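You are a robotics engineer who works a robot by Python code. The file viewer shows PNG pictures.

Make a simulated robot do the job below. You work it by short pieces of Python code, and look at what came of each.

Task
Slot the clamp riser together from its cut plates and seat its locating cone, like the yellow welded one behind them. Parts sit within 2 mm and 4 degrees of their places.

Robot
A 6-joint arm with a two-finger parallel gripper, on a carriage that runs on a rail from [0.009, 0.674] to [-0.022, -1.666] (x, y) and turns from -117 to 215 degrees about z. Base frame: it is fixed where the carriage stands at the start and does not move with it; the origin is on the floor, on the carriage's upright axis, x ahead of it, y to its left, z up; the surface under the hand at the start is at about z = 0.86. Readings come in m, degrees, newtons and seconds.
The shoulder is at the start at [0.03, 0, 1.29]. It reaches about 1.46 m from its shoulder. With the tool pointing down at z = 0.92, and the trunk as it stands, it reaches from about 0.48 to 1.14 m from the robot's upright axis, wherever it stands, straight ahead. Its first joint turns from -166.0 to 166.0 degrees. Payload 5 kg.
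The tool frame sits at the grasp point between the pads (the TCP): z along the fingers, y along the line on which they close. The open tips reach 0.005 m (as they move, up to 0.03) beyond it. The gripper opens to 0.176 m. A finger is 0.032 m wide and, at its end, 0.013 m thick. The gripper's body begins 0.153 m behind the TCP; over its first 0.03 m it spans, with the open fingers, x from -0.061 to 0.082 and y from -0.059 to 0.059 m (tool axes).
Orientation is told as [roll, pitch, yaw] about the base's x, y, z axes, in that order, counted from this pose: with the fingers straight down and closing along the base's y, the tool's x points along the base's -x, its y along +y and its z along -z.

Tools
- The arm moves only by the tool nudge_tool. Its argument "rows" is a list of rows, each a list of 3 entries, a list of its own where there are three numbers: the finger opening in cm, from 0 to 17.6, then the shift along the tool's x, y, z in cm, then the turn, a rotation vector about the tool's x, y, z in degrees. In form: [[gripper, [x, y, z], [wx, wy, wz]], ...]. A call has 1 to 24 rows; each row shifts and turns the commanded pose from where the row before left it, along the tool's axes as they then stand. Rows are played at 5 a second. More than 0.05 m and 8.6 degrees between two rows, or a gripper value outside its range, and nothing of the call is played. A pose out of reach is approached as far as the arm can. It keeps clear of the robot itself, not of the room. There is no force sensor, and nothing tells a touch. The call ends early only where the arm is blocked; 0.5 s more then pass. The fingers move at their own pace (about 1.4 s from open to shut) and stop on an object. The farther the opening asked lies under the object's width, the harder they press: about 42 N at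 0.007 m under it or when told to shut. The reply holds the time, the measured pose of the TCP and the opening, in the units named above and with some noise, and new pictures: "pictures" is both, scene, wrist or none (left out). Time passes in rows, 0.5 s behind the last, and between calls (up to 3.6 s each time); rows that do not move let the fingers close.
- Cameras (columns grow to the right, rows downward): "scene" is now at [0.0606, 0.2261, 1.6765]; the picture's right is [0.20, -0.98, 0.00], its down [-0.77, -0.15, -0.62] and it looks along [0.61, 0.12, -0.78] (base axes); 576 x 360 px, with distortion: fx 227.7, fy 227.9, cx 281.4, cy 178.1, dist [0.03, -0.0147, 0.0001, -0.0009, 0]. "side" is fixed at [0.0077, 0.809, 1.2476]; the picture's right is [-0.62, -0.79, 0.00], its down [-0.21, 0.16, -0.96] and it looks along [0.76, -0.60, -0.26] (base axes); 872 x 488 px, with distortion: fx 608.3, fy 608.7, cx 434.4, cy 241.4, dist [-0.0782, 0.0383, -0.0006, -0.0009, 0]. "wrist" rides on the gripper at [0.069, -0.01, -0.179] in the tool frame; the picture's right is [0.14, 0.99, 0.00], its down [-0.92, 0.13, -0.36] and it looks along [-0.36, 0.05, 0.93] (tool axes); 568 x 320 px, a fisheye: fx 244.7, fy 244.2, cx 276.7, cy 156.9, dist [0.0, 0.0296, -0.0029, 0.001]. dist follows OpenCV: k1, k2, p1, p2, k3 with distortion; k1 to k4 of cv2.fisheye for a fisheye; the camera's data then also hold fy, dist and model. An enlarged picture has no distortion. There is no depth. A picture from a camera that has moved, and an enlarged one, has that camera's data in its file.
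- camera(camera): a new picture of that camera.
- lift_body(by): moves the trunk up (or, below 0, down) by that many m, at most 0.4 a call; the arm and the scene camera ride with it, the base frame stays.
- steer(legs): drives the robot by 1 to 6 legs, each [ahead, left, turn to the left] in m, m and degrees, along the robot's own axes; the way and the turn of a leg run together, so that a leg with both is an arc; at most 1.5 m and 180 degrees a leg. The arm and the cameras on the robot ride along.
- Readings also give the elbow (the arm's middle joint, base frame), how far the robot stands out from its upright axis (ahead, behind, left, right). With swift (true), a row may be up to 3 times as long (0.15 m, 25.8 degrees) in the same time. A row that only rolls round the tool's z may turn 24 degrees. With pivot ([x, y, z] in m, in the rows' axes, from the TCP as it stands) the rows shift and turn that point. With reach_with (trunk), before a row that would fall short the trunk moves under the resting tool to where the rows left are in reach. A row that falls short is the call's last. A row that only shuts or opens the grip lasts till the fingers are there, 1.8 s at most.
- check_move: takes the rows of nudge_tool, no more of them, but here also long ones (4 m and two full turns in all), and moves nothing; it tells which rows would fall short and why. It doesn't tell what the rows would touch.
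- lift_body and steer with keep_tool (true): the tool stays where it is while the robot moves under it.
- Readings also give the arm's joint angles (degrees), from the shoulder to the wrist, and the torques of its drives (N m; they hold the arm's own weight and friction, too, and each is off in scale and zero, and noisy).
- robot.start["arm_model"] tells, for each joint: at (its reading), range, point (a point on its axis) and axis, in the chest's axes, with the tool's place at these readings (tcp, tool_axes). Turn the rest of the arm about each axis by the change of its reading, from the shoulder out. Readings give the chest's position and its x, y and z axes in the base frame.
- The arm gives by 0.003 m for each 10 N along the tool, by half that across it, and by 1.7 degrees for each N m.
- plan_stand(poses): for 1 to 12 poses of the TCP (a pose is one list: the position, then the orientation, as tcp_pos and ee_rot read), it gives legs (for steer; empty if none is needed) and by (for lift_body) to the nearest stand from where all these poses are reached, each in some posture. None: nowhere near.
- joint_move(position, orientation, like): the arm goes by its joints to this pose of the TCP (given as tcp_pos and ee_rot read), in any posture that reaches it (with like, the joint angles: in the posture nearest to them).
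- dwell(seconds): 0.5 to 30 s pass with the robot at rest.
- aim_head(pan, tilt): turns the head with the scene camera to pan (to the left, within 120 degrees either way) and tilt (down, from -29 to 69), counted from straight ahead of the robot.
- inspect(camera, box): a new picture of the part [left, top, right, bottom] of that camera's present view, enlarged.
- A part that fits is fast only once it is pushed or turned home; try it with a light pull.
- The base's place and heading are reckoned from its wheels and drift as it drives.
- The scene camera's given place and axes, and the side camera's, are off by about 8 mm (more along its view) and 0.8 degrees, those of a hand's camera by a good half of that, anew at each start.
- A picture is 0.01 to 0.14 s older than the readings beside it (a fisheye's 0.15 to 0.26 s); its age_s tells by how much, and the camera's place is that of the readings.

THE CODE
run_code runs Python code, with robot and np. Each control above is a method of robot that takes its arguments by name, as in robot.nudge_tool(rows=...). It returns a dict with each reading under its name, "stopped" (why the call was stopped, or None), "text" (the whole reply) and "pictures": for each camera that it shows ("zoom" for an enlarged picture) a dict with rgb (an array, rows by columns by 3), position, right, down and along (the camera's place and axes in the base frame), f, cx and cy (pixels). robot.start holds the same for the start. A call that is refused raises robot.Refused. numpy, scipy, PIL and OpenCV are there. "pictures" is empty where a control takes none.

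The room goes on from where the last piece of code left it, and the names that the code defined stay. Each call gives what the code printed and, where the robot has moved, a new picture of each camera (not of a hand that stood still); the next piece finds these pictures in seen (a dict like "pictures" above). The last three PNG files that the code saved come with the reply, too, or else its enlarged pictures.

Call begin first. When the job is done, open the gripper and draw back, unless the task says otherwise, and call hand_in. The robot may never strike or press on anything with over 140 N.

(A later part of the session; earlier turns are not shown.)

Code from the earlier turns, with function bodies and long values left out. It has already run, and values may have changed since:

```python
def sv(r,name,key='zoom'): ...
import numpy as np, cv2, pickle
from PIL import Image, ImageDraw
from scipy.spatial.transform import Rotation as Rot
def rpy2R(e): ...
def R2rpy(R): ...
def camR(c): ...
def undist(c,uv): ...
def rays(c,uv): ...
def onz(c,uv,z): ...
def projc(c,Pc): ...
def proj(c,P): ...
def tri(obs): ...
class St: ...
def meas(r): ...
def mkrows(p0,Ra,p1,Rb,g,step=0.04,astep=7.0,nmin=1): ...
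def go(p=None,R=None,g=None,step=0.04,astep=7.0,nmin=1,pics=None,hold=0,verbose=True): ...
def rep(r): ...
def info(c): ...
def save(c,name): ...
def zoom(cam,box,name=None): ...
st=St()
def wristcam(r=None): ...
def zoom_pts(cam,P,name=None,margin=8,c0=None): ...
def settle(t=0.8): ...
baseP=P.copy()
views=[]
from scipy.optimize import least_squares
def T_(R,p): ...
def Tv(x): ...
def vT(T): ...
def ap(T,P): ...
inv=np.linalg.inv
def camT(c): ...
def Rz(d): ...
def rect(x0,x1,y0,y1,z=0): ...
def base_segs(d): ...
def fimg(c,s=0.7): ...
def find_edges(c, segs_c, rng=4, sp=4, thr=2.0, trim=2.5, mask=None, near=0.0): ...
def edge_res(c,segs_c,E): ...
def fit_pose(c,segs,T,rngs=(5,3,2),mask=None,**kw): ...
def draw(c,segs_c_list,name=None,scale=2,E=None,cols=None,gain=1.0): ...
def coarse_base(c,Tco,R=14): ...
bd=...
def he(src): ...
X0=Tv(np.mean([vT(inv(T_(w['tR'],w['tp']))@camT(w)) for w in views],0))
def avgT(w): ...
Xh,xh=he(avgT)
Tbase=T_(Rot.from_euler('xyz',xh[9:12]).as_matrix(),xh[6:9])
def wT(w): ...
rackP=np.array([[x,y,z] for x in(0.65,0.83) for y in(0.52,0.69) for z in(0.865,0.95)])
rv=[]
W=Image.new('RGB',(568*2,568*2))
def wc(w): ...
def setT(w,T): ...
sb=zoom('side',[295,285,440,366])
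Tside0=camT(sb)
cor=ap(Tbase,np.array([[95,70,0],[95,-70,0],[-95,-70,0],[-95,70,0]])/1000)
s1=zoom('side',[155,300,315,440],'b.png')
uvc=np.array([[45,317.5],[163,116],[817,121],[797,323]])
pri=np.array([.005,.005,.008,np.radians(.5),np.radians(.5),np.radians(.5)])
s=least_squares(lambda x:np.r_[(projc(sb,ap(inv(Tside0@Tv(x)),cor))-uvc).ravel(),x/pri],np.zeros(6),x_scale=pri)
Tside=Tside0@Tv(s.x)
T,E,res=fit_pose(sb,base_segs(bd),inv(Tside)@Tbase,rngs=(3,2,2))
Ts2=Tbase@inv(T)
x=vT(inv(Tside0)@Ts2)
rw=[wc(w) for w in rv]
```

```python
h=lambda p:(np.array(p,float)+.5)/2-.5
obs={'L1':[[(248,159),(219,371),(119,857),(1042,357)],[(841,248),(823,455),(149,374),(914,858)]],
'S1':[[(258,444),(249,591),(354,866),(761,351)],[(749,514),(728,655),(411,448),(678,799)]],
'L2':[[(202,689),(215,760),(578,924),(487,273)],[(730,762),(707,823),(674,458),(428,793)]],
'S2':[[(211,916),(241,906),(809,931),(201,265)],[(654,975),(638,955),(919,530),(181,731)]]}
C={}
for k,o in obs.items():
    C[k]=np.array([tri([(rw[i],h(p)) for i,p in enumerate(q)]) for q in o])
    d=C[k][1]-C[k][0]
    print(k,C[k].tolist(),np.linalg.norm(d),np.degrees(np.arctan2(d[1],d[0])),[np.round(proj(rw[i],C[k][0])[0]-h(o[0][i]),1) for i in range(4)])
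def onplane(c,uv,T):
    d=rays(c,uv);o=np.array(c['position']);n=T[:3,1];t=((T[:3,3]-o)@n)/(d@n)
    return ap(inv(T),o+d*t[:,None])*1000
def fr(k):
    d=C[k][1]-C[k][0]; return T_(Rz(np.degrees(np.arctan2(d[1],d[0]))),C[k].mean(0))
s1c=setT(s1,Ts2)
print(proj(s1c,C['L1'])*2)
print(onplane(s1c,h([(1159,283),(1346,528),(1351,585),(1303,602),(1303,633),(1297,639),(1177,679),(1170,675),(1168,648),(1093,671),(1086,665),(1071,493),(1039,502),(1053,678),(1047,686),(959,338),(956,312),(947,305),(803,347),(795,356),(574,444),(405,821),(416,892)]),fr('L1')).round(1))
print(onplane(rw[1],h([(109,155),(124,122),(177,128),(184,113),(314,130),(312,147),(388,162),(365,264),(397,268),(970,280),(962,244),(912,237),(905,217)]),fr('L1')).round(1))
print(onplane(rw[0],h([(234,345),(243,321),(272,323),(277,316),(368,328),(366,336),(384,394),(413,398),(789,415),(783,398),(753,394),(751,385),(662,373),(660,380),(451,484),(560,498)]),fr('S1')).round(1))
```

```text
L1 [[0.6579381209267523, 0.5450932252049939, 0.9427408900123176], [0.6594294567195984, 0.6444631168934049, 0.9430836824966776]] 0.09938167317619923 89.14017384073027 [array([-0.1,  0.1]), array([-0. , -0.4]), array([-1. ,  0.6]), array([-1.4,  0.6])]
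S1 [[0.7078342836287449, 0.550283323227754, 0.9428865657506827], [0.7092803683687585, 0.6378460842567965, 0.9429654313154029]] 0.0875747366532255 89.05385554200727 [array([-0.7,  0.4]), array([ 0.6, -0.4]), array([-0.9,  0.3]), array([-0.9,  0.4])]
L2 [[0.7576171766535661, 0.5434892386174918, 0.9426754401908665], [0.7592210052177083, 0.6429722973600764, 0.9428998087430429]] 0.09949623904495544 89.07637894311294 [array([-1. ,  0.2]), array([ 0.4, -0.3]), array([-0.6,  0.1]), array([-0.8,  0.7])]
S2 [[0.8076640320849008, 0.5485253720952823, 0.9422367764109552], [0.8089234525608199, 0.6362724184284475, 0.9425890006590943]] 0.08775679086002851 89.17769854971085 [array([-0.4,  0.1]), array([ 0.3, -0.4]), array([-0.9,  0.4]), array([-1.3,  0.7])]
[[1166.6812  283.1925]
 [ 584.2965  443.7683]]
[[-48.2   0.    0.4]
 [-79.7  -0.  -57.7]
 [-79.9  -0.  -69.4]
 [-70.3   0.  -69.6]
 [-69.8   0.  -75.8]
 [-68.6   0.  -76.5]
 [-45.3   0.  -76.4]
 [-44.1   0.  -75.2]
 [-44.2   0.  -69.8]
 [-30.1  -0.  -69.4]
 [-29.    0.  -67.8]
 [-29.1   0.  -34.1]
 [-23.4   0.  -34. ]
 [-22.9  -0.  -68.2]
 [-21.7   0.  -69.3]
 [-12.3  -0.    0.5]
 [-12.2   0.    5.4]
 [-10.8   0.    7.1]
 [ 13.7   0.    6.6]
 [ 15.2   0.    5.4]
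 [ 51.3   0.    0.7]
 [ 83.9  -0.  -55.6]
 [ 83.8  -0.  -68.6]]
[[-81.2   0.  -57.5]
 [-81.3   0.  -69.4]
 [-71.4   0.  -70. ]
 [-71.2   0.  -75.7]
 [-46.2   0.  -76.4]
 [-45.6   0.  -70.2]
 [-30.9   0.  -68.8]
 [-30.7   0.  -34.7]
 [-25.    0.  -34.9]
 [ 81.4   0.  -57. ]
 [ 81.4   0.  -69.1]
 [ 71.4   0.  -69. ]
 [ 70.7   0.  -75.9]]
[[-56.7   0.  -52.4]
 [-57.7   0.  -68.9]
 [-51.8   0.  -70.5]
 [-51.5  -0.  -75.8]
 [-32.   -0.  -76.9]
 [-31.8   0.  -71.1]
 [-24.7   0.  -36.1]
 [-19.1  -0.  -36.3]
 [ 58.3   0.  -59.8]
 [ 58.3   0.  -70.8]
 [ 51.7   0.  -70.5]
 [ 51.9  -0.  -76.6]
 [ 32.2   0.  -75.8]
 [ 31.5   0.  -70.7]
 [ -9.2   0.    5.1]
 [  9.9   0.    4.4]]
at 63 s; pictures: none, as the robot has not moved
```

```python
lib5=r'''
def outline(kind,d):
    H,top,foot,vh,t0,t1,td,tt,th,sc,sw,sd,ch,tk=d
    if kind=='L':
        half=[(sc-sw/2-ch,0),(sc-sw/2,ch),(sc-sw/2,sd),(sc+sw/2,sd),(sc+sw/2,ch),(sc+sw/2+ch,0),(t0,0),(t0,-td+ch),(t0+ch,-td),(t1-ch,-td),(t1,-td+ch),(t1,0),(foot,0),(foot,vh),(top,H),(tt,H),(tt,H+th-ch),(tt-ch,H+th)]
    else:
        half=[(t0,0),(t0,-td+ch),(t0+ch,-td),(t1-ch,-td),(t1,-td+ch),(t1,0),(foot,0),(foot,vh),(top,H),(sc+sw/2+ch,H),(sc+sw/2,H-ch),(sc+sw/2,sd),(sc-sw/2,sd),(sc-sw/2,H-ch),(sc-sw/2-ch,H),(tt,H),(tt,H+th-ch),(tt-ch,H+th)]
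    return np.array(half+[(-a,b) for a,b in half[::-1]])/1000
def earclip(p):
    idx=list(range(len(p)));T=[]
    cr=lambda a,b,c:(b[0]-a[0])*(c[1]-a[1])-(b[1]-a[1])*(c[0]-a[0])
    while len(idx)>3:
        for k in range(len(idx)):
            a,b,c=idx[k-1],idx[k],idx[(k+1)%len(idx)]
            if cr(p[a],p[b],p[c])<=1e-14: continue
            if any(cr(p[a],p[b],p[j])>=-1e-14 and cr(p[b],p[c],p[j])>=-1e-14 and cr(p[c],p[a],p[j])>=-1e-14 for j in idx if j not in(a,b,c)): continue
            T.append((a,b,c));idx.pop(k);break
        else: break
    T.append(tuple(idx[:3]));return T
def plate_segs(kind,d):
    o=outline(kind,d);tk=d[-1]/2000;n=len(o)
    F=np.c_[o[:,0],np.full(n,-tk),o[:,1]];B=F*[1,-1,1]
    return np.concatenate([np.stack([F,np.roll(F,-1,0)],1),np.stack([B,np.roll(B,-1,0)],1),np.stack([F,B],1)])
def plate_tris(kind,d):
    o=outline(kind,d);tk=d[-1]/2000;n=len(o)
    F=np.c_[o[:,0],np.full(n,-tk),o[:,1]];B=F*[1,-1,1];T=[]
    for t in earclip(o): T+=[F[list(t)],B[list(t)]]
    for i in range(n):
        j=(i+1)%n;T+=[[F[i],F[j],B[j]],[F[i],B[j],B[i]]]
    return np.array(T)
def box_tris(x0,x1,y0,y1,z0,z1):
    V=np.array([[x,y,z] for x in(x0,x1) for y in(y0,y1) for z in(z0,z1)],float)
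    Q=[(0,1,3,2),(4,5,7,6),(0,1,5,4),(2,3,7,6),(0,2,6,4),(1,3,7,5)]
    return np.array([V[list(t)] for a,b,c,d in Q for t in((a,b,c),(a,c,d))])
def visible(P,tris,eps=0.0006):
    # camera at origin
    if len(tris)==0: return np.ones(len(P),bool)
    v0=tris[:,0];e1=tris[:,1]-v0;e2=tris[:,2]-v0
    L=np.linalg.norm(P,axis=1);D=P/L[:,None]
    n=np.cross(e1,e2);det=-D@n.T
    det=np.where(abs(det)<1e-16,1e-16,det)
    s=-v0
    t=(s*n).sum(1)[None]/det
    u=(D@np.cross(e2,s).T)/det; v=(D@np.cross(s,e1).T)/det
    hit=(u>=0)&(v>=0)&(u+v<=1)&(t>0)&(t<L[:,None]-eps)
    return ~hit.any(1)
def vis_segs(S,tris,n=12):
    ts=np.linspace(0,1,n+1);out=[]
    for A,B in S:
        P=A+(B-A)*ts[:,None];v=visible((P[1:]+P[:-1])/2,tris)
        out+=[[P[i],P[i+1]] for i in range(n) if v[i]]
    return np.array(out).reshape(-1,2,3)
'''
open('lib5.py','w').write(lib5); exec(lib5)
D={'L':np.array([70,50,82,12,46,72,7,14,7,28,6,35,1.5,5.]),'S':np.array([70,44,58,12,32,52,7,10,7,22,6,35,1.5,5.])}
TR={k:plate_tris(k,D[k]) for k in D}
PT={k:fr(k)@T_(np.eye(3),[0,-0.0025,-0.070]) for k in C}
for k in PT: print(k,PT[k][:3,3])
def rack_tris():
    return np.concatenate([ap(PT[k],TR[k[0]]) for k in PT]+[ap(PT[k],box_tris(-.017,.017,s*.003,s*.010,-.007,.022)) for k in PT for s in(-1,1)])
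ims=[]
for w in rw:
    Ti=inv(camT(w)); tr=ap(Ti,rack_tris())
    ims.append(draw(w,[vis_segs(ap(Ti@PT[k],plate_segs(k[0],D[k[0]])),tr) for k in PT],scale=2))
ims[0].save('a.png'); ims[2].save('b.png')
```

```text
L1 [0.6612 0.5947 0.8729]
S1 [0.7111 0.594  0.8729]
L2 [0.7609 0.5932 0.8728]
S2 [0.8108 0.5924 0.8724]
at 63 s; pictures: a.png, b.png
```

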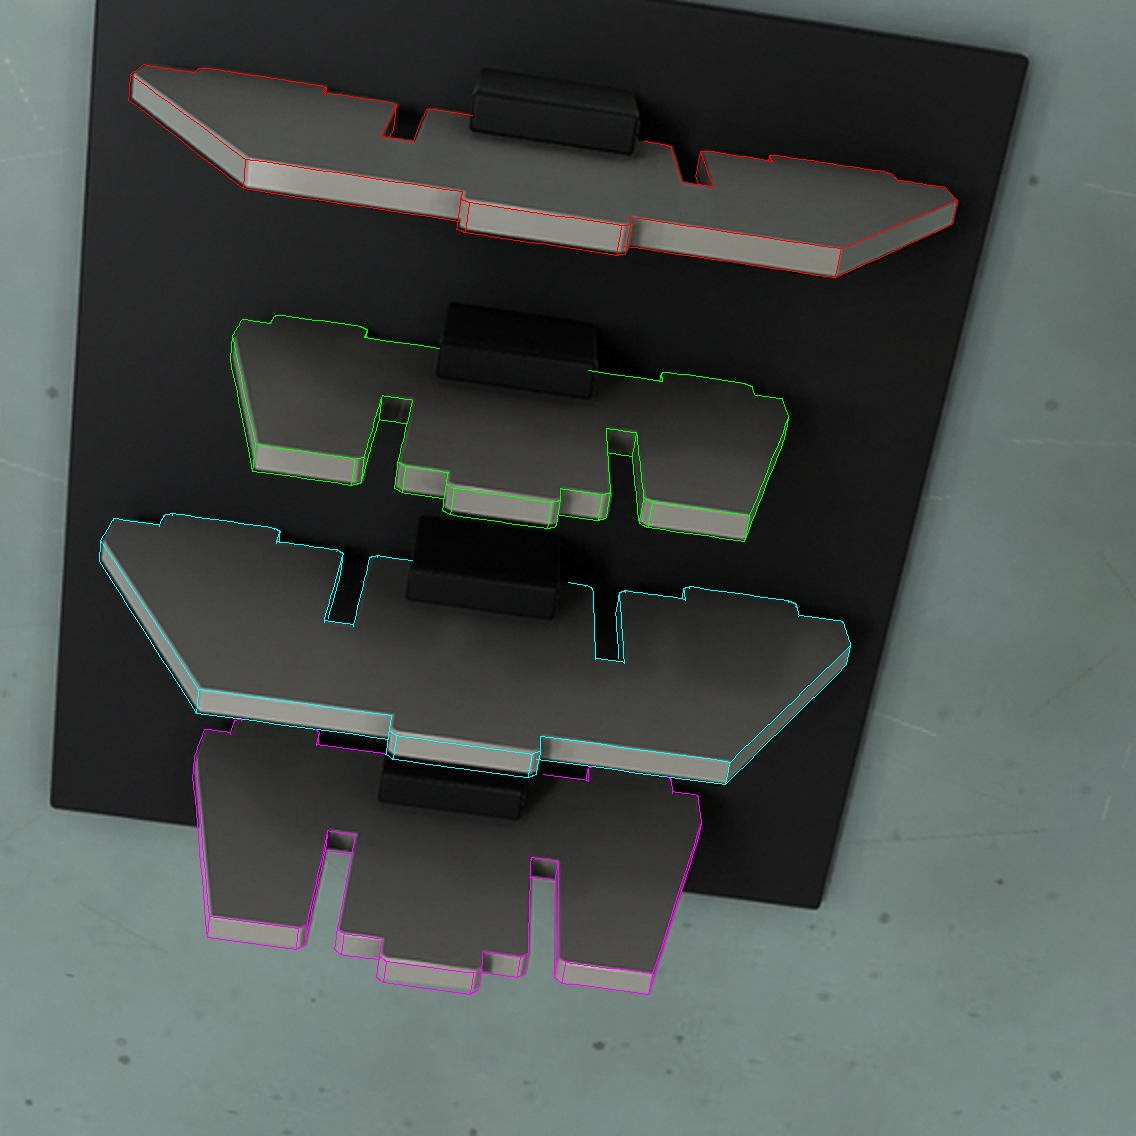

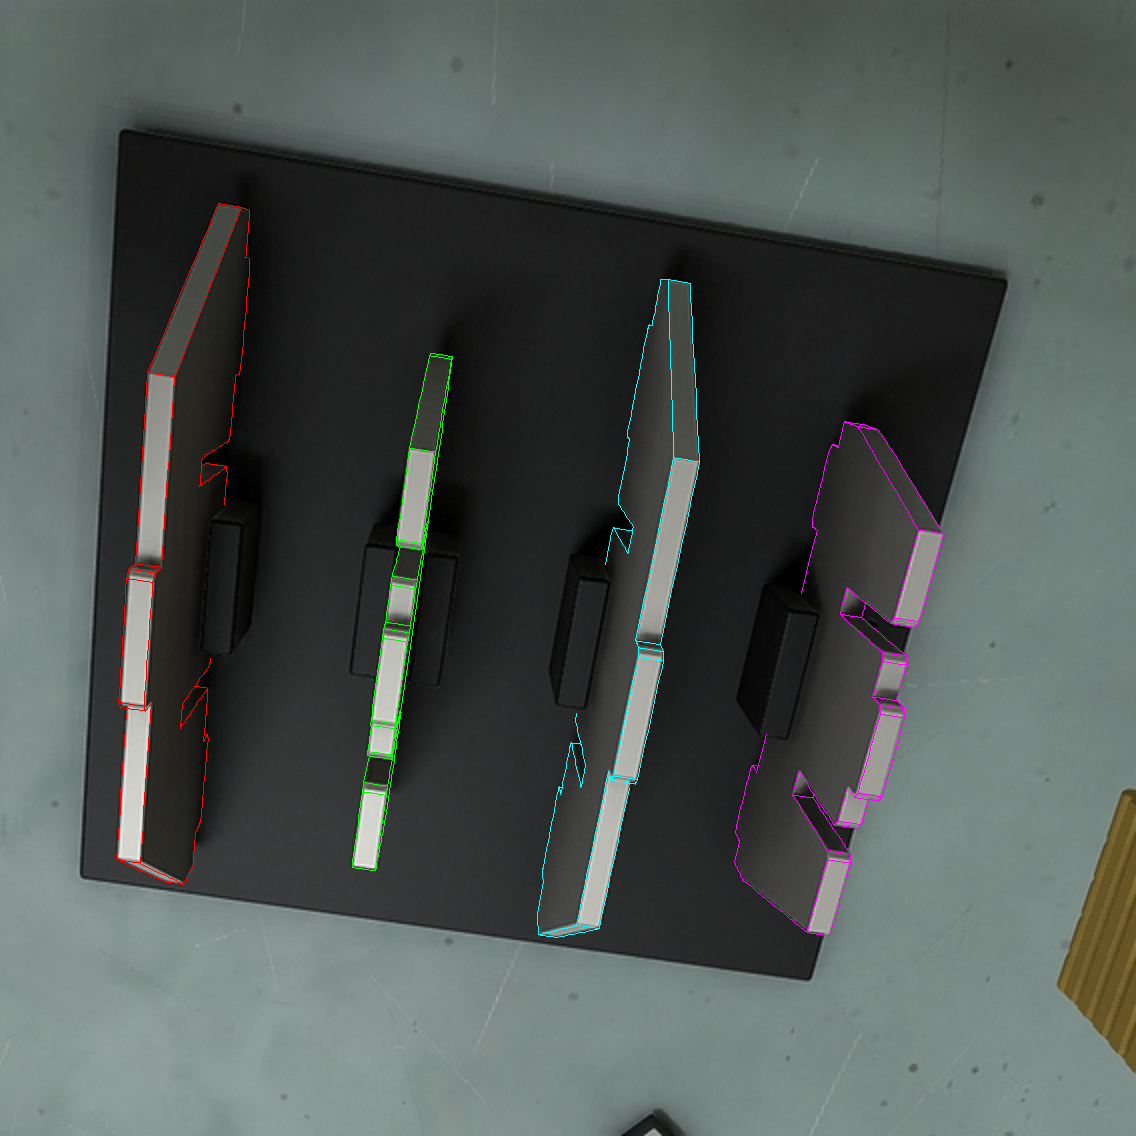

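```python
cams=rw+[s1]; CT=[camT(w) for w in rw]+[Ts2.copy()]; CT0=[t.copy() for t in CT]
keys=list(PT)
# start: shift side camera for s1 by fitting L1 only
Tx,E,res=fit_pose(s1,plate_segs('L',D['L']),inv(Ts2)@PT['L1'],rngs=(6,4,2),mask=lambda P,uv:visible(P,ap(inv(Ts2),rack_tris())))
print(vT(inv(PT['L1'])@Ts2@Tx)); CT[4]=PT['L1']@inv(Tx)
for rg in(2.5,1.5,1.5):
    Es={}
    for i,w in enumerate(cams):
        Ti=inv(CT[i]); tr=ap(Ti,rack_tris())
        for k in keys: Es[i,k]=find_edges(w,ap(Ti@PT[k],plate_segs(k[0],D[k[0]])),rng=rg,sp=3,trim=2,mask=lambda P,uv:visible(P,tr),near=0.7)
    def unpack(x):
        Dn={'L':D['L']+x[:14],'S':D['S']+x[14:28]}
        Pn={k:PT[k]@Tv(x[28+6*j:34+6*j]) for j,k in enumerate(keys)}
        Cn=[CT[i]@Tv(x[52+6*i:58+6*i]) for i in range(5)]
        return Dn,Pn,Cn
    def f(x):
        Dn,Pn,Cn=unpack(x); S={k:plate_segs(k,Dn[k]) for k in Dn}
        r_=[edge_res(cams[i],ap(inv(Cn[i])@Pn[k],S[k[0]]),Es[i,k]) for i in range(5) for k in keys]
        r_=np.concatenate(r_); r_=np.sign(r_)*np.sqrt(np.log1p((r_/.3)**2))*0.3
        pr=[vT(inv(CT0[i])@Cn[i])/np.array([.0005]*3+[.001]*3) for i in range(4)]
        return np.r_[r_,np.concatenate(pr),x[:28]/1.0,(Dn['L'][2]-82)*20]
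    s=least_squares(f,np.zeros(82),x_scale=[1]*28+([.001]*3+[.01]*3)*9,max_nfev=12)
    Dn,PT,CT=unpack(s.x); D=Dn; TR={k:plate_tris(k,D[k]) for k in D}
print(D['L'].round(2),D['S'].round(2))
for k in PT: print(k,PT[k][:3,3],Rot.from_matrix(PT[k][:3,:3]).as_euler('xyz',degrees=True).round(2))
for i in range(5): x=vT(inv(CT0[i])@CT[i]); print((x[:3]*1000).round(2),np.degrees(x[3:]).round(2))
Ti=inv(CT[4]); tr=ap(Ti,rack_tris()); draw(s1,[vis_segs(ap(Ti@PT[k],plate_segs(k[0],D[k[0]])),tr) for k in PT],'a.png',scale=2)
```

```text
[-0.0015 -0.0089 -0.0045  0.0339 -0.021   0.0328]
[69.67 49.95 81.99 11.74 46.2  71.87  6.88 13.98  6.02 27.97  5.9  35.25  1.14  4.92] [69.43 43.93 58.02 11.39 31.94 52.    7.    9.98  6.   22.    5.89 34.16  1.15  4.95]
L1 [0.661  0.5949 0.8723] [ 0.03 -0.06 89.02]
S1 [0.711  0.594  0.8724] [ 0.05  0.   89.02]
L2 [0.761  0.5932 0.8722] [ 0.03 -0.07 89.01]
S2 [0.8109 0.5924 0.8723] [ 0.06 -0.02 89.02]
[-0.13 -0.12 -0.03] [-0.01 -0.    0.  ]
[ 0.29 -0.18 -0.28] [ 0.08 -0.01 -0.03]
[ 0.24  0.06 -0.09] [ 0.   -0.04  0.08]
[-0.2  -0.2   0.09] [-0.01 -0.04 -0.11]
[-11.56  33.88 -21.62] [2.49 1.42 0.85]
at 63 s; pictures: a.png
```

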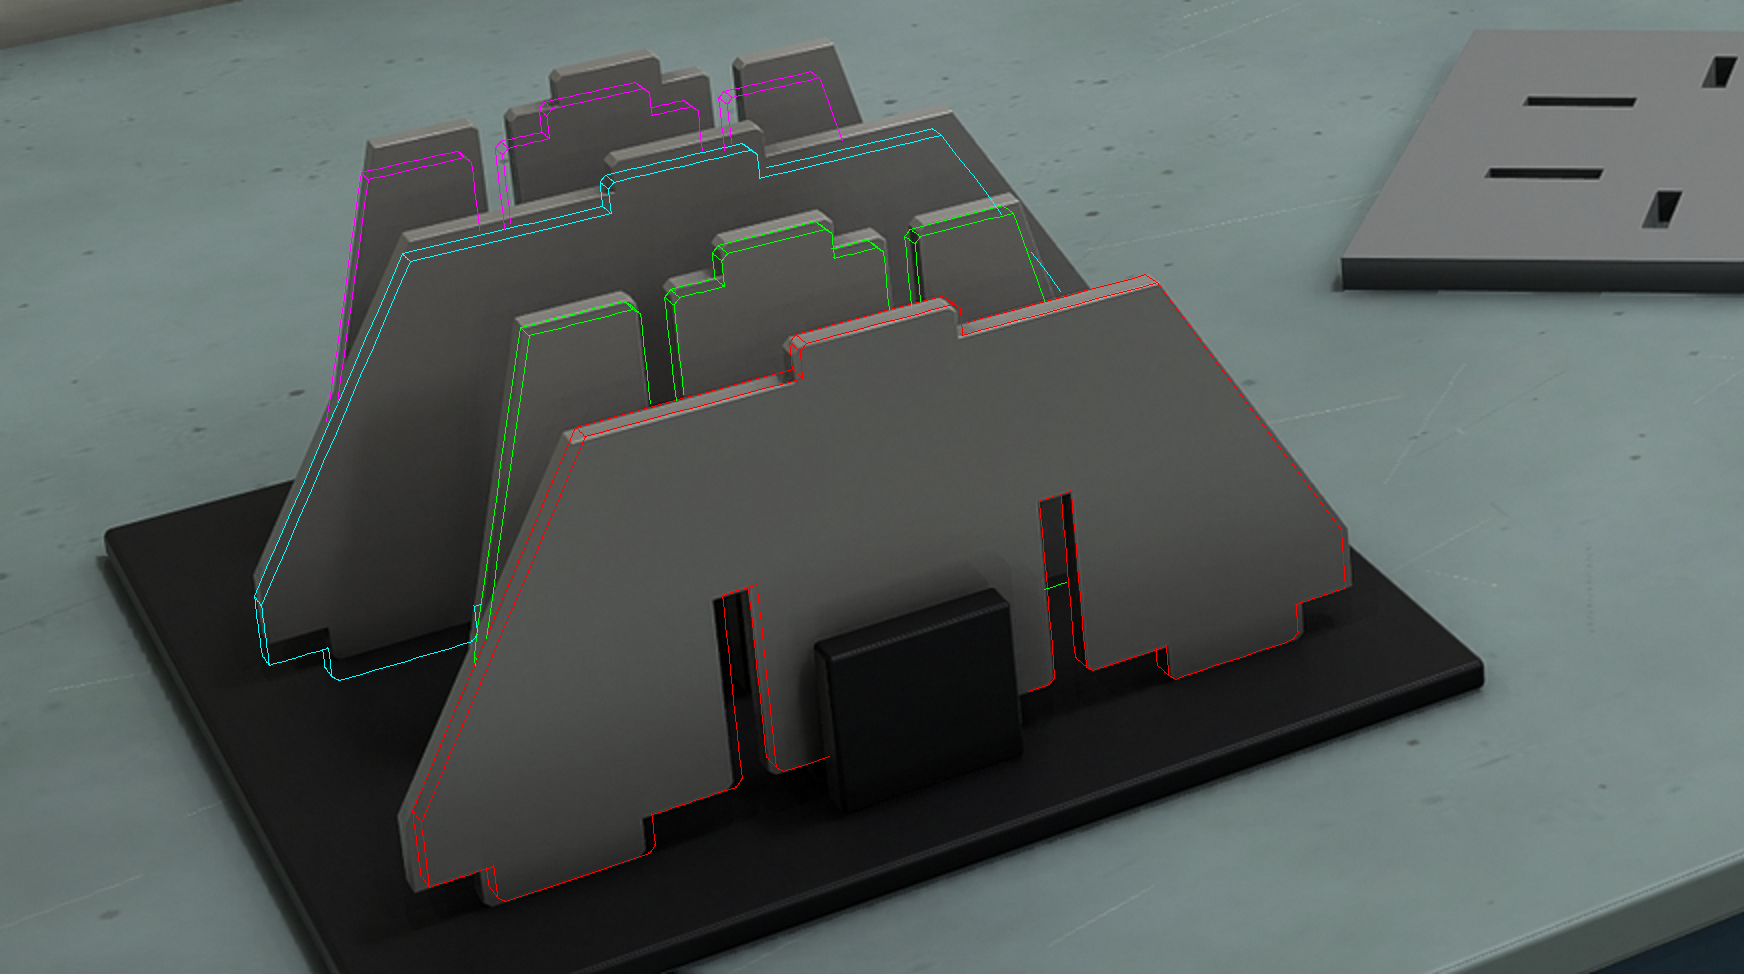

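```python
D={'L':np.array([69.7,50,82,11.8,46.1,71.9,7,14,6,28,6,35.3,1.2,5.]),'S':np.array([69.7,44,58,11.8,32,52,7,10,6,22,6,34.5,1.2,5.])}
TR={k:plate_tris(k,D[k]) for k in D}
P3=np.r_[ap(PT['L1'],np.array([[-50,2.5,69.7],[50,2.5,69.7],[82,2.5,0],[-82,2.5,0]])/1000),ap(PT['S2'],np.array([[-44,2.5,69.7],[44,2.5,69.7]])/1000)]
U3=h([(1159,283),(574,444),(416,892),(1351,585),(834,44),(373,149)])
s=least_squares(lambda x:np.r_[(projc(sb,ap(inv(Ts2@Tv(x)),cor))-projc(sb,ap(inv(Ts2),cor))).ravel(),(projc(s1,ap(inv(Ts2@Tv(x)),P3))-U3).ravel()],np.zeros(6),x_scale=pri)
print(s.x,s.fun.round(1)); Tside=Ts2@Tv(s.x)
Ta=Tside.copy()
for rg in(3,2,1.5):
    Ti=inv(Ta); tr=ap(Ti,rack_tris()); SS=np.concatenate([ap(PT[k],plate_segs(k[0],D[k[0]])) for k in keys])
    Ti,E1,res=fit_pose(s1,SS,Ti,rngs=(rg,),mask=lambda P,uv:visible(P,tr),near=0.7); Ta=inv(Ti)
print('rack-only',vT(inv(Tside0)@Ta),np.median(abs(res)))
Tb2=Ta@sb['Tb']; print('base via side',Tb2[:3,3],Rot.from_matrix(Tb2[:3,:3]).as_euler('xyz',degrees=True))
Ti=inv(Ta); tr=ap(Ti,rack_tris()); draw(s1,[vis_segs(ap(Ti@PT[k],plate_segs(k[0],D[k[0]])),tr) for k in PT]+[ap(Ti@Tbase,base_segs(bd))],'a.png',scale=2)
```

```text
[ 0.0042  0.0042  0.0024  0.0039 -0.0043  0.0006] [-2.5 -0.8  0.1  0.6  1.2  0.5 -1.  -0.8  0.7 -0.2 -1.6  0.  -0.2  1.   1.9  0.4  1.5 -0.3  1.6 -0.2]
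rack-only [-0.003  -0.0015  0.0082 -0.0001 -0.001   0.0039] 0.18569213351908065
base via side [0.7966 0.3249 0.8664] [ 0.0487  0.0537 49.9059]
at 63 s; pictures: a.png
```

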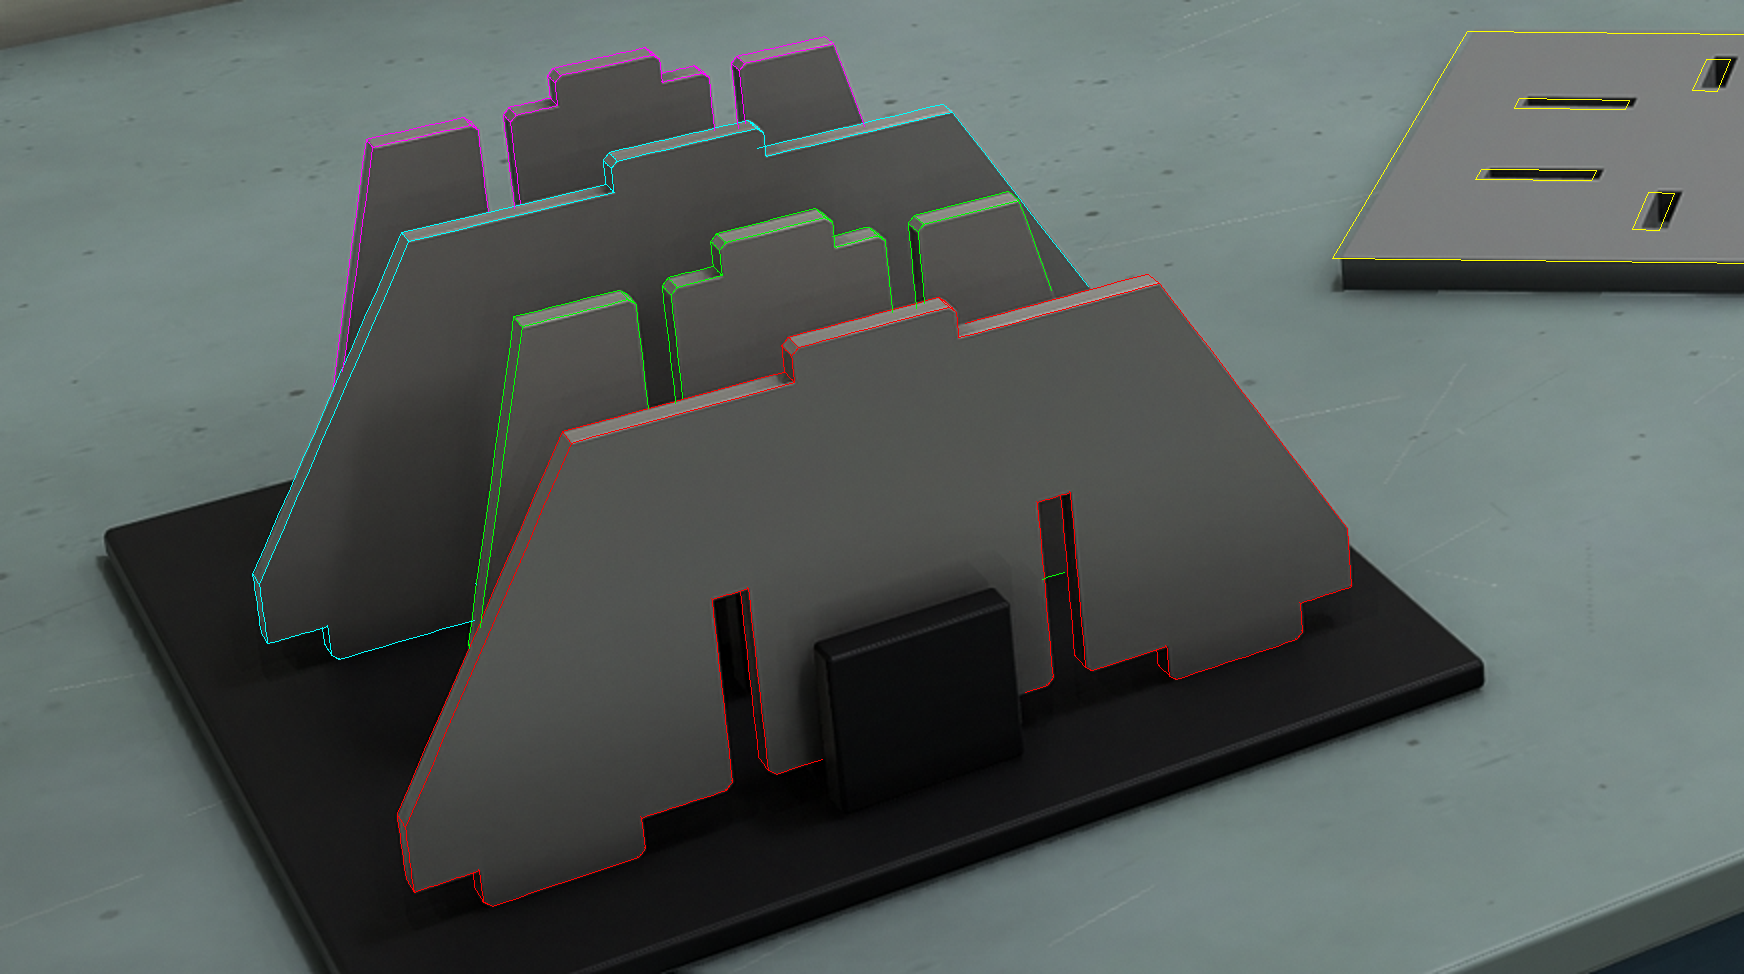

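```python
def eul(T): return Rot.from_matrix(T[:3,:3]).as_euler('xyz',degrees=True).round(2)
def rackfit(w,Tc):
    SS=np.concatenate([ap(PT[k],plate_segs(k[0],D[k[0]])) for k in keys]); Ti=inv(Tc)
    for rg in(4,3,2,1.5):
        tr=np.concatenate([ap(Ti,rack_tris())])
        Ti,E1,res=fit_pose(w,SS,Ti,rngs=(rg,),mask=lambda P,uv:visible(P,tr),near=0.7)
    return inv(Ti),np.median(abs(res))
for p,e in [([0.80,0.46,1.10],[0,0,0]),([0.76,0.42,1.10],[0,0,90]),([0.76,0.42,1.10],[0,0,-70])]:
    go(p,e,verbose=False); rep(settle())
    a=zoom_pts('wrist',baseP); b=zoom_pts('wrist',rackP,margin=2)
    T,E,res=fit_pose(a,base_segs(bd),inv(wT(a))@Tbase,rngs=(6,4,3,2)); a['Tb']=T; views.append(a)
    Tc,m=rackfit(b,wT(b))
    print('base by readings',(wT(a)@T)[:3,3],eul(wT(a)@T),np.median(abs(res)).round(2),' by rack',(Tc@T)[:3,3],eul(Tc@T),m.round(2))
save(a,'a.png'); save(b,'b.png')
```

```text
t 64.6 tcp [0.801  0.4626 1.103 ] err mm [1.  2.6 3. ] rot [0.1, -0.1, -0.1] rerr [ 0.1 -0.1 -0.1] w 0.1759
base by readings [0.7955 0.3267 0.865 ] [ 0.32 -0.09 49.9 ] 0.08  by rack [0.7959 0.3259 0.8656] [ 0.25 -0.13 49.95] 0.1
t 68.4 tcp [0.7582 0.4193 1.1009] err mm [-1.8 -0.7  0.9] rot [0.0, 0.1, 89.7] rerr [-0.1  0.  -0.3] w 0.1759
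base by readings [0.7963 0.3265 0.8649] [ 0.49 -0.06 49.87] 0.08  by rack [0.7958 0.3261 0.8654] [ 0.49 -0.11 49.92] 0.15
t 74.2 tcp [0.7591 0.4193 1.0998] err mm [-0.9 -0.7 -0.2] rot [-0.1, 0.0, -70.2] rerr [-0.03  0.09 -0.2 ] w 0.1759
base by readings [0.7968 0.3267 0.8656] [ 0.23 -0.17 49.97] 0.07  by rack [0.7959 0.3258 0.8655] [ 0.26 -0.13 49.96] 0.08
at 74 s; pictures: scene, wrist, side, a.png, b.png
```

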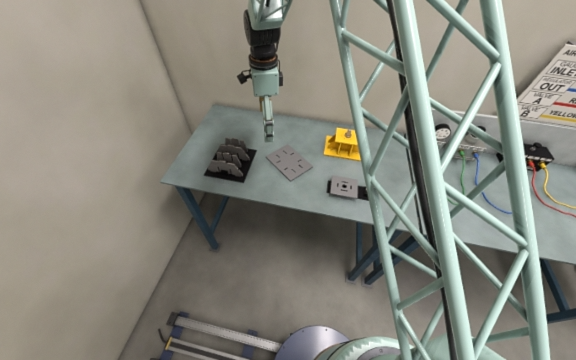

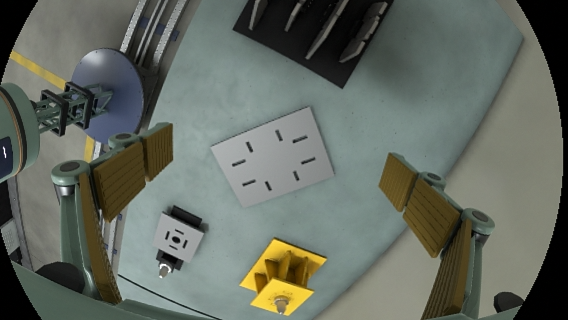

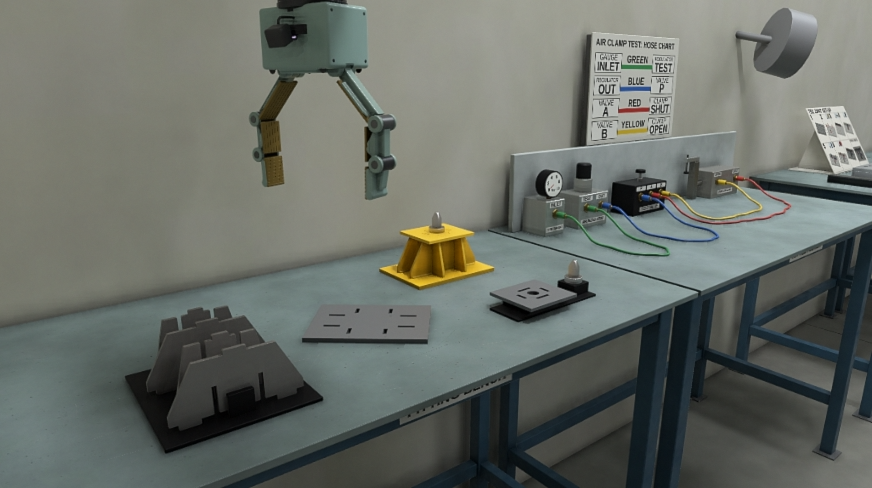

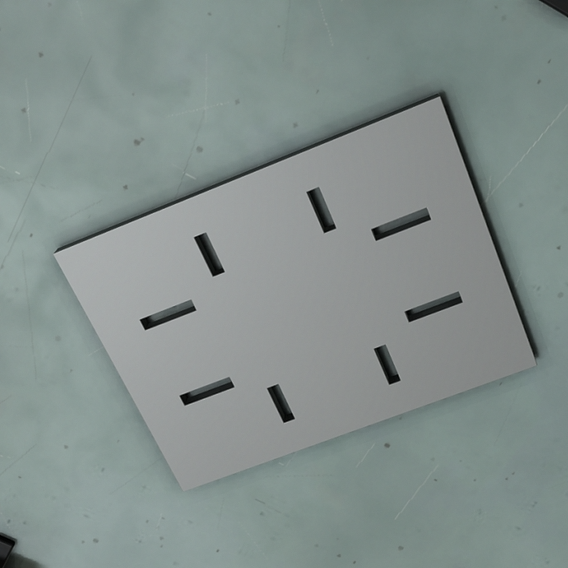

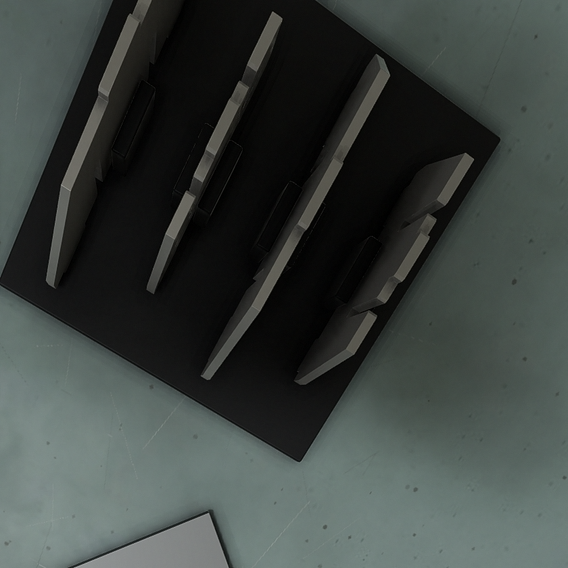

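```python
S0=base_segs(bd); dirs=S0[:,1]-S0[:,0]; dirs/=np.linalg.norm(dirs,axis=1,keepdims=True); nrm=np.c_[-dirs[:,1],dirs[:,0],0*dirs[:,0]]
nrm=np.abs(nrm)
Es=[find_edges(w,ap(w['Tb'],S0),rng=1.5,near=.5) for w in views]
# residuals per segment in mm, per view
acc=np.full((len(views),len(S0)),np.nan)
for i,w in enumerate(views):
    E=Es[i]; c_=setT(w,inv(w['Tb'])); Q=onz(c_,E[:,2:4],0.0)
    for j in range(len(S0)):
        m=E[:,0]==j
        if m.sum()>1: acc[i,j]=np.median((Q[m]-S0[j,0])@nrm[j])*1000
print(np.nanmean(acc,0).reshape(-1,4).round(2)); print(np.nanstd(acc,0).reshape(-1,4).round(2))
E=find_edges(sb,ap(sb['Tb'],S0),rng=2,near=.5); r_=edge_res(sb,ap(sb['Tb'],S0),E)
print(np.array([np.median(r_[E[:,0]==j]) if (E[:,0]==j).any() else np.nan for j in range(36)]).reshape(-1,4).round(2))
draw(sb,[ap(sb['Tb'],S0)],'a.png',E=E)
```

```text
[[ 0.02  0.02  0.01  0.03]
 [-0.07 -0.1   0.05 -0.07]
 [-0.06 -0.08 -0.07 -0.06]
 [-0.04 -0.06 -0.    0.03]
 [-0.02 -0.01 -0.09 -0.02]
 [-0.02 -0.06 -0.04 -0.04]
 [-0.07 -0.07 -0.07  0.  ]
 [-0.02 -0.1  -0.02  0.02]
 [-0.05 -0.08 -0.05 -0.  ]]
[[0.01 0.02 0.02 0.02]
 [0.04 0.07 0.06 0.05]
 [0.05 0.05 0.03 0.09]
 [0.04 0.06 0.04 0.03]
 [0.03 0.04 0.03 0.03]
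 [0.03 0.06 0.04 0.05]
 [0.04 0.04 0.02 0.06]
 [0.04 0.03 0.06 0.03]
 [0.03 0.05 0.04 0.03]]
[[ 0.06 -0.11 -0.02  0.11]
 [ 0.49  0.65  0.02  0.65]
 [ 0.32 -0.04  0.52  0.55]
 [ 0.5   0.5   0.32  0.11]
 [-0.3   0.21 -0.35 -0.7 ]
 [-0.18 -0.02 -0.15 -0.33]
 [ 0.2  -0.01  0.25  0.5 ]
 [-0.29 -0.04 -0.1  -0.58]
 [-0.38  0.12 -0.06 -0.66]]
at 74 s; pictures: a.png
```

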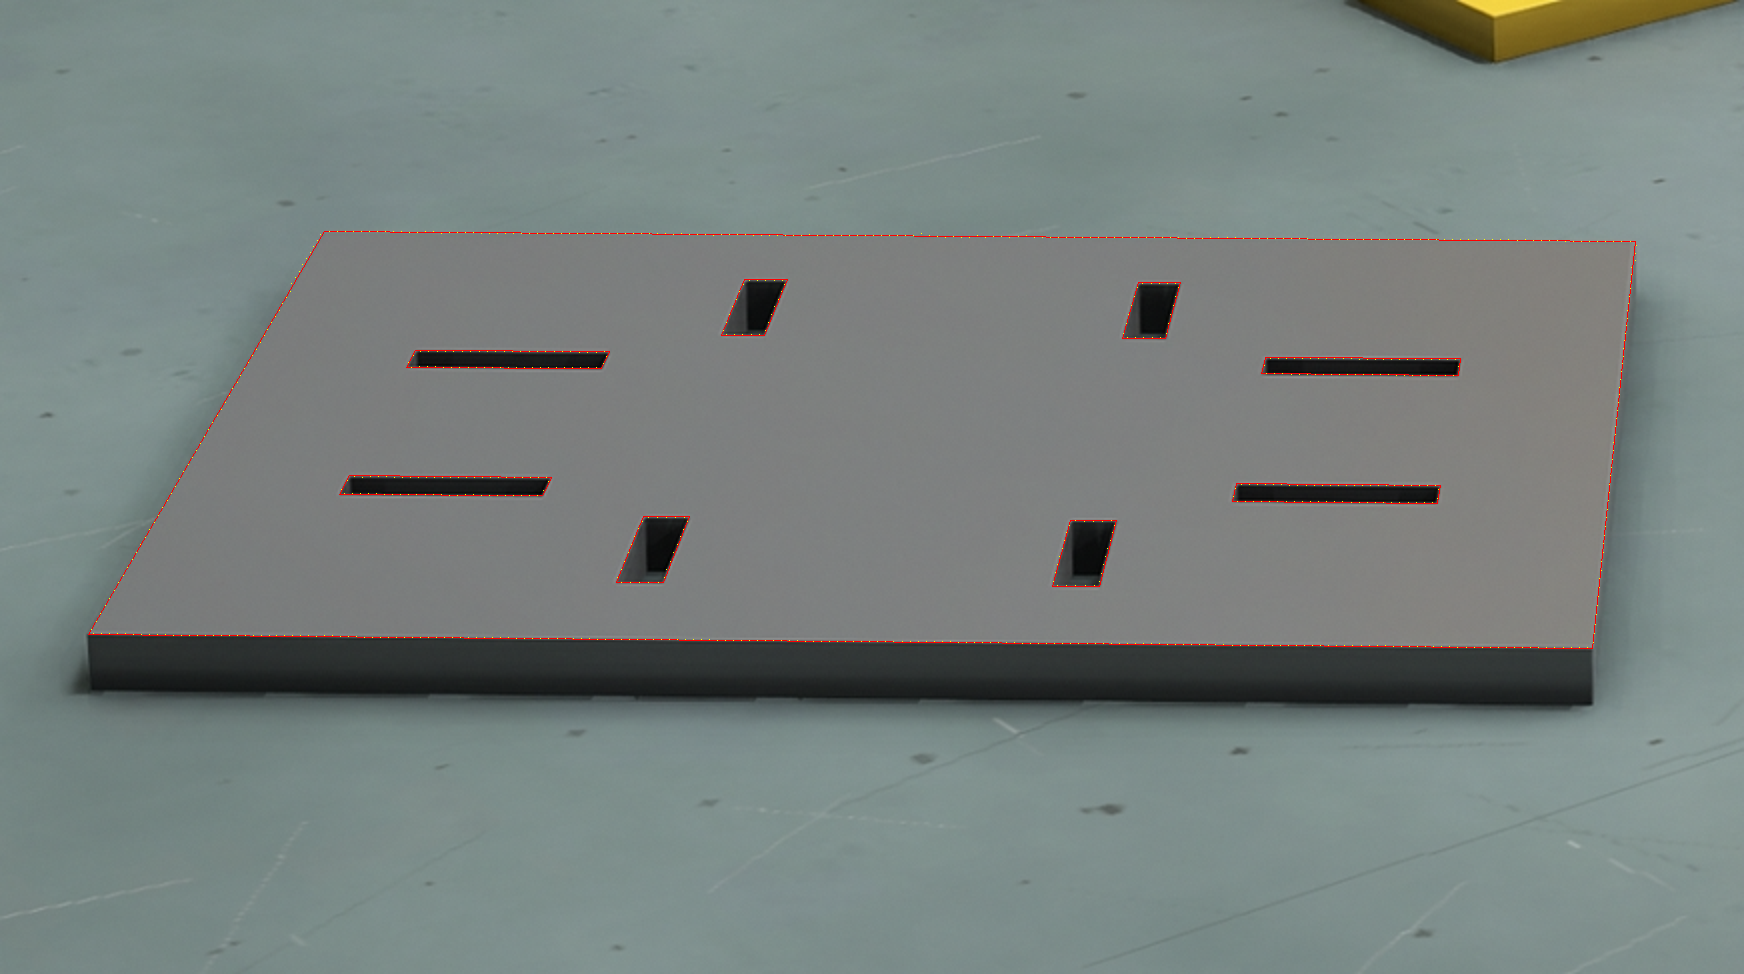

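```python
bd=np.array([190,140,45.5,72.5,22,6,31.5,52.5,28]); SB=base_segs(bd)
def base_use(c,T):
    # drop outer edges whose side wall shows as a thin sliver
    keep=np.ones(len(SB),bool); o=inv(T)[:3,3]
    for j,(n,d) in enumerate([((0,-1),.07),((1,0),.095),((0,1),.07),((-1,0),.095)]):
        out=o[:2]@np.array(n)-d
        wpx=out/o[2]*0.008*c['f']/np.linalg.norm(o)
        if -0.5<wpx<4: keep[j]=False
    return SB[keep]
for w in views:
    w['Tb'],E,res=fit_pose(w,base_use(w,w['Tb']),w['Tb'],rngs=(2,1.5),near=.5)
Xh,xh=he(avgT); print(Xh)
Tbase=T_(Rot.from_euler('xyz',xh[9:12]).as_matrix(),xh[6:9])
sb['Tb'],E,res=fit_pose(sb,SB,sb['Tb'],rngs=(2,1.5),near=.5); print(np.median(abs(res)),(Ta@sb['Tb'])[:3,3],eul(Ta@sb['Tb']))
go([0.72,0.46,1.03],[0,0,-40],g=2.4,hold=6); rep(settle())
fp=ap(T_(st.R,st.p),np.array([[x,y,z] for x in(-.03,.03) for y in(-.07,.07) for z in(-.1,.04)]))
f1=zoom_pts('side',fp,'a.png'); f2=zoom_pts('wrist',ap(T_(st.R,st.p),np.array([[x,y,z] for x in(-.03,.03) for y in(-.04,.04) for z in(-.04,.04)])),'b.png')
```

```text
dX [-2.0001 -1.9848  5.9835] [-0.2322 -0.3091 -0.1185] base [0.7971 0.3269 0.8663] [ 0.2404 -0.0817 50.2573] scale 0.9978103532285735
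sd [0.2212 0.3823 0.9586 0.5061 0.9132 2.0541 0.1799 0.1785 1.0332 0.4966 0.4975 2.1661 1.8833]
[[ 0.18 -1.06 -1.04  0.   -0.01  0.07]
 [ 0.28  1.43  0.35  0.05  0.03  0.01]
 [ 0.27 -0.45 -0.53  0.14  0.06  0.03]
 [ 0.31 -0.13 -0.49 -0.05  0.01  0.05]
 [-0.13 -0.43 -0.92  0.01  0.03 -0.03]
 [ 0.08  0.62  0.31 -0.06  0.03  0.01]
 [-0.03  0.36 -0.08 -0.14 -0.01 -0.04]
 [ 0.32 -0.04  0.12 -0.13 -0.04 -0.02]
 [-0.26  0.14  1.    0.15 -0.01  0.03]
 [-0.7   0.2   0.01  0.    0.07  0.02]
 [-0.11 -0.48  0.08 -0.01  0.02 -0.01]
 [-0.55  0.79 -0.11 -0.08 -0.11 -0.05]
 [-1.06 -0.66  0.56  0.   -0.13 -0.02]
 [ 0.08 -0.02 -0.06 -0.05  0.04  0.01]
 [ 0.75 -0.15  0.44  0.03  0.01  0.01]
 [ 0.16  0.02  0.35 -0.04 -0.02  0.06]
 [ 0.4  -0.13 -0.   -0.    0.08 -0.06]]
[0.4316 0.5671 0.5054 0.0758 0.0543 0.0353]
[[ 0.138  -0.9212 -0.3638  0.0685]
 [ 0.9904  0.1307  0.0448 -0.0112]
 [ 0.0062 -0.3665  0.9304 -0.1725]
 [ 0.      0.      0.      1.    ]]
0.12049561158161115 [0.7965 0.325  0.8664] [ 0.02  0.05 49.91]
t 76.4 tcp [0.7209 0.4581 1.0323] err mm [ 0.9 -1.9  2.3] rot [0.0, 0.4, -40.0] rerr [0.26 0.31 0.  ] w 0.0238
t 77.2 tcp [0.7209 0.4581 1.0323] err mm [ 0.9 -1.9  2.3] rot [0.0, 0.3, -40.1] rerr [ 0.19  0.23 -0.1 ] w 0.0238
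at 77 s; pictures: scene, wrist, side, a.png, b.png
```

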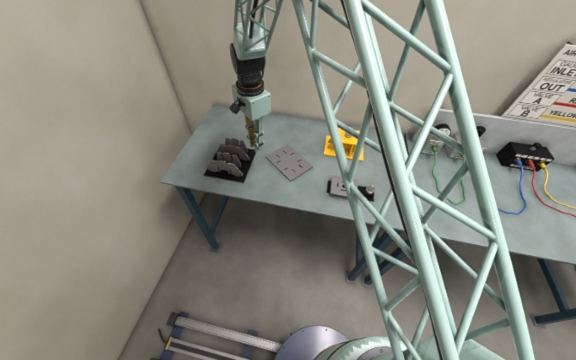

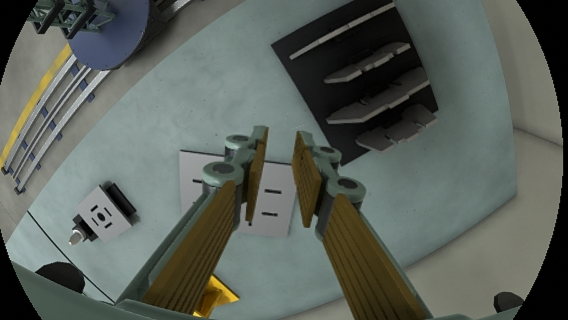

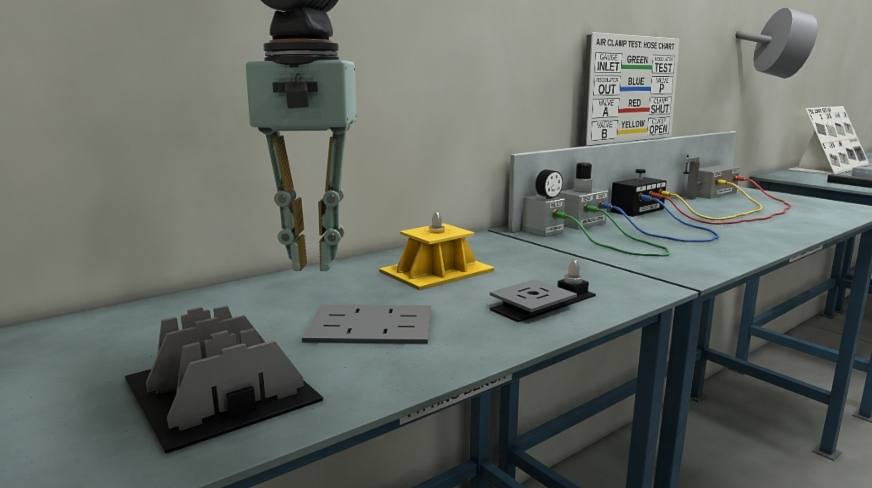

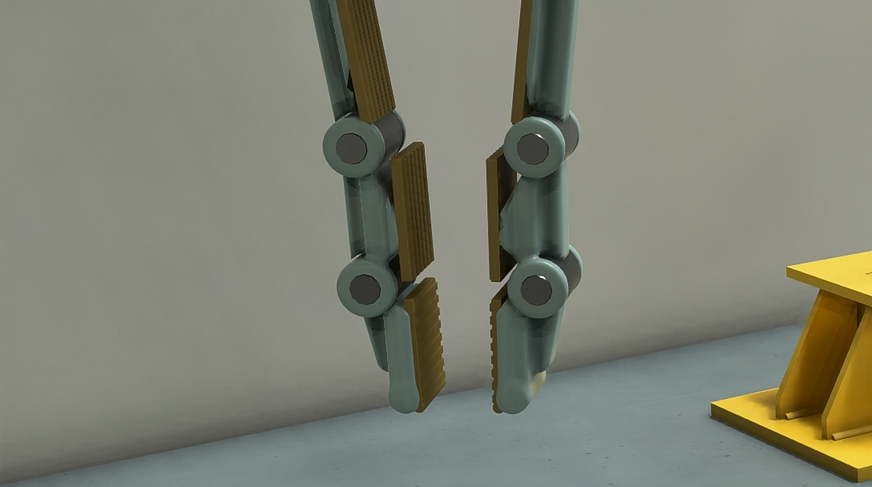

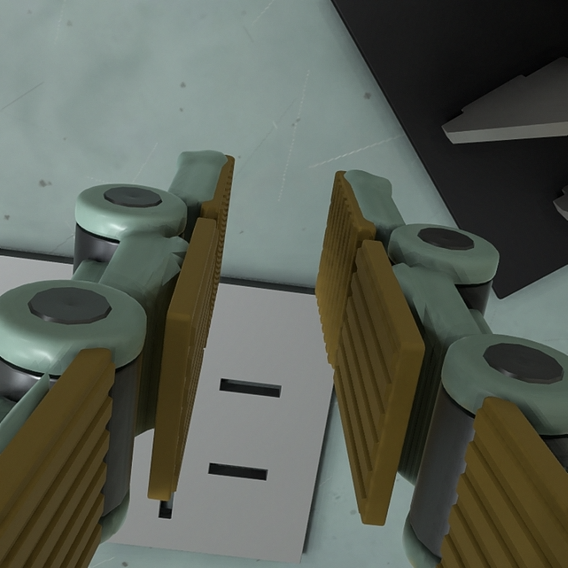

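```python
def f(x):
    X=X0@Tv(x[:6]); Tb=Tbase@Tv(x[6:12]); Tr=T_(np.eye(3),[.74,.59,.87])@Tv(x[12:18])@T_(np.eye(3),[-.74,-.59,-.87]); out=[]
    L=[(Tb@inv(w['Tb']),w) for w in views]+[(Tr@CT[i],rv[i]) for i in range(4)]+[(Tr@Tc,b)]
    for Tcam,w in L:
        Tt=Tcam@inv(X); Tm=avgT(w)
        out+= list((Tt[:3,3]-Tm[:3,3])/0.0005)+list(Rot.from_matrix(Tt[:3,:3]@Tm[:3,:3].T).as_rotvec()/np.radians(0.07))
    # rack-to-base link from last shared view
    d=vT(inv(Tb)@Tr@Tc@views[-1]['Tb']); out+=list(d/np.array([.0003]*3+[.002,.002,.0007]))
    return np.array(out)
s=least_squares(f,np.zeros(18),x_scale=([.001]*3+[.01]*3)*3); x=s.x
print(x.reshape(3,6)*[1000,1000,1000,57.3,57.3,57.3]); print(np.sqrt(np.diag(inv(s.jac.T@s.jac))).reshape(3,6)*[1000,1000,1000,57.3,57.3,57.3]); print(s.fun.reshape(-1,6).std(0), s.fun[-6:])
Xh=X0@Tv(x[:6]); Tbase=Tbase@Tv(x[6:12]); Tr=T_(np.eye(3),[.74,.59,.87])@Tv(x[12:18])@T_(np.eye(3),[-.74,-.59,-.87])
PT={k:Tr@PT[k] for k in PT}; CT=[Tr@t for t in CT]; Ta=Tr@Ta; Tc=Tr@Tc
print(Xh,Tbase[:3,3],eul(Tbase)); 
for k in PT: print(k,PT[k][:3,3],eul(PT[k]))
Tside=Ta
Tt=avgT(f2); f1c=setT(f1,Tside); f2c=wc(f2)
for a_,b_ in [((425,411),(234,156)),((497,412),(337,171)),((409,281),(216,220)),((490,281),(361,240)),((402,155),(193,318)),((487,160),(403,348))]:
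    print((ap(inv(Tt),tri([(f1c,a_),(f2c,b_)]))*1000).round(1))
```

```text
[[-2.0159 -1.8713  5.1521 -0.2341 -0.3258 -0.0484]
 [-0.1061 -0.0659  0.0636  0.002  -0.0095 -0.0677]
 [ 0.0542  0.4251  0.6498 -0.0257  0.0051  0.243 ]]
[[0.1571 0.3315 0.7689 0.0177 0.0288 0.0601]
 [0.1542 0.1465 0.8272 0.0192 0.0191 0.0644]
 [0.2385 0.2065 0.8382 0.0292 0.0304 0.0624]]
[0.8257 1.0135 0.9167 0.9052 0.7549 0.6053] [-0.7685 -0.3546 -0.0378 -0.6247 -0.2358  0.6115]
[[ 0.1368 -0.9213 -0.3639  0.0687]
 [ 0.9906  0.1295  0.0446 -0.0112]
 [ 0.0061 -0.3666  0.9304 -0.1733]
 [ 0.      0.      0.      1.    ]] [0.7971 0.3268 0.8664] [ 0.24 -0.09 50.19]
L1 [0.661  0.595  0.8729] [ 0.04 -0.03 89.26]
S1 [0.711  0.5943 0.8731] [ 0.05  0.03 89.26]
L2 [0.761  0.5938 0.8728] [ 0.03 -0.04 89.25]
S2 [0.8109 0.5931 0.8729] [ 0.06  0.01 89.26]
[20.3 -1.1 25.3]
[12.8  0.2 29.8]
[ 21.5  -0.8 -23. ]
[ 13.2   0.6 -18.9]
[ 23.5  -1.6 -68.2]
[ 13.6   0.5 -63.1]
at 77 s; pictures: none, as the robot has not moved
```

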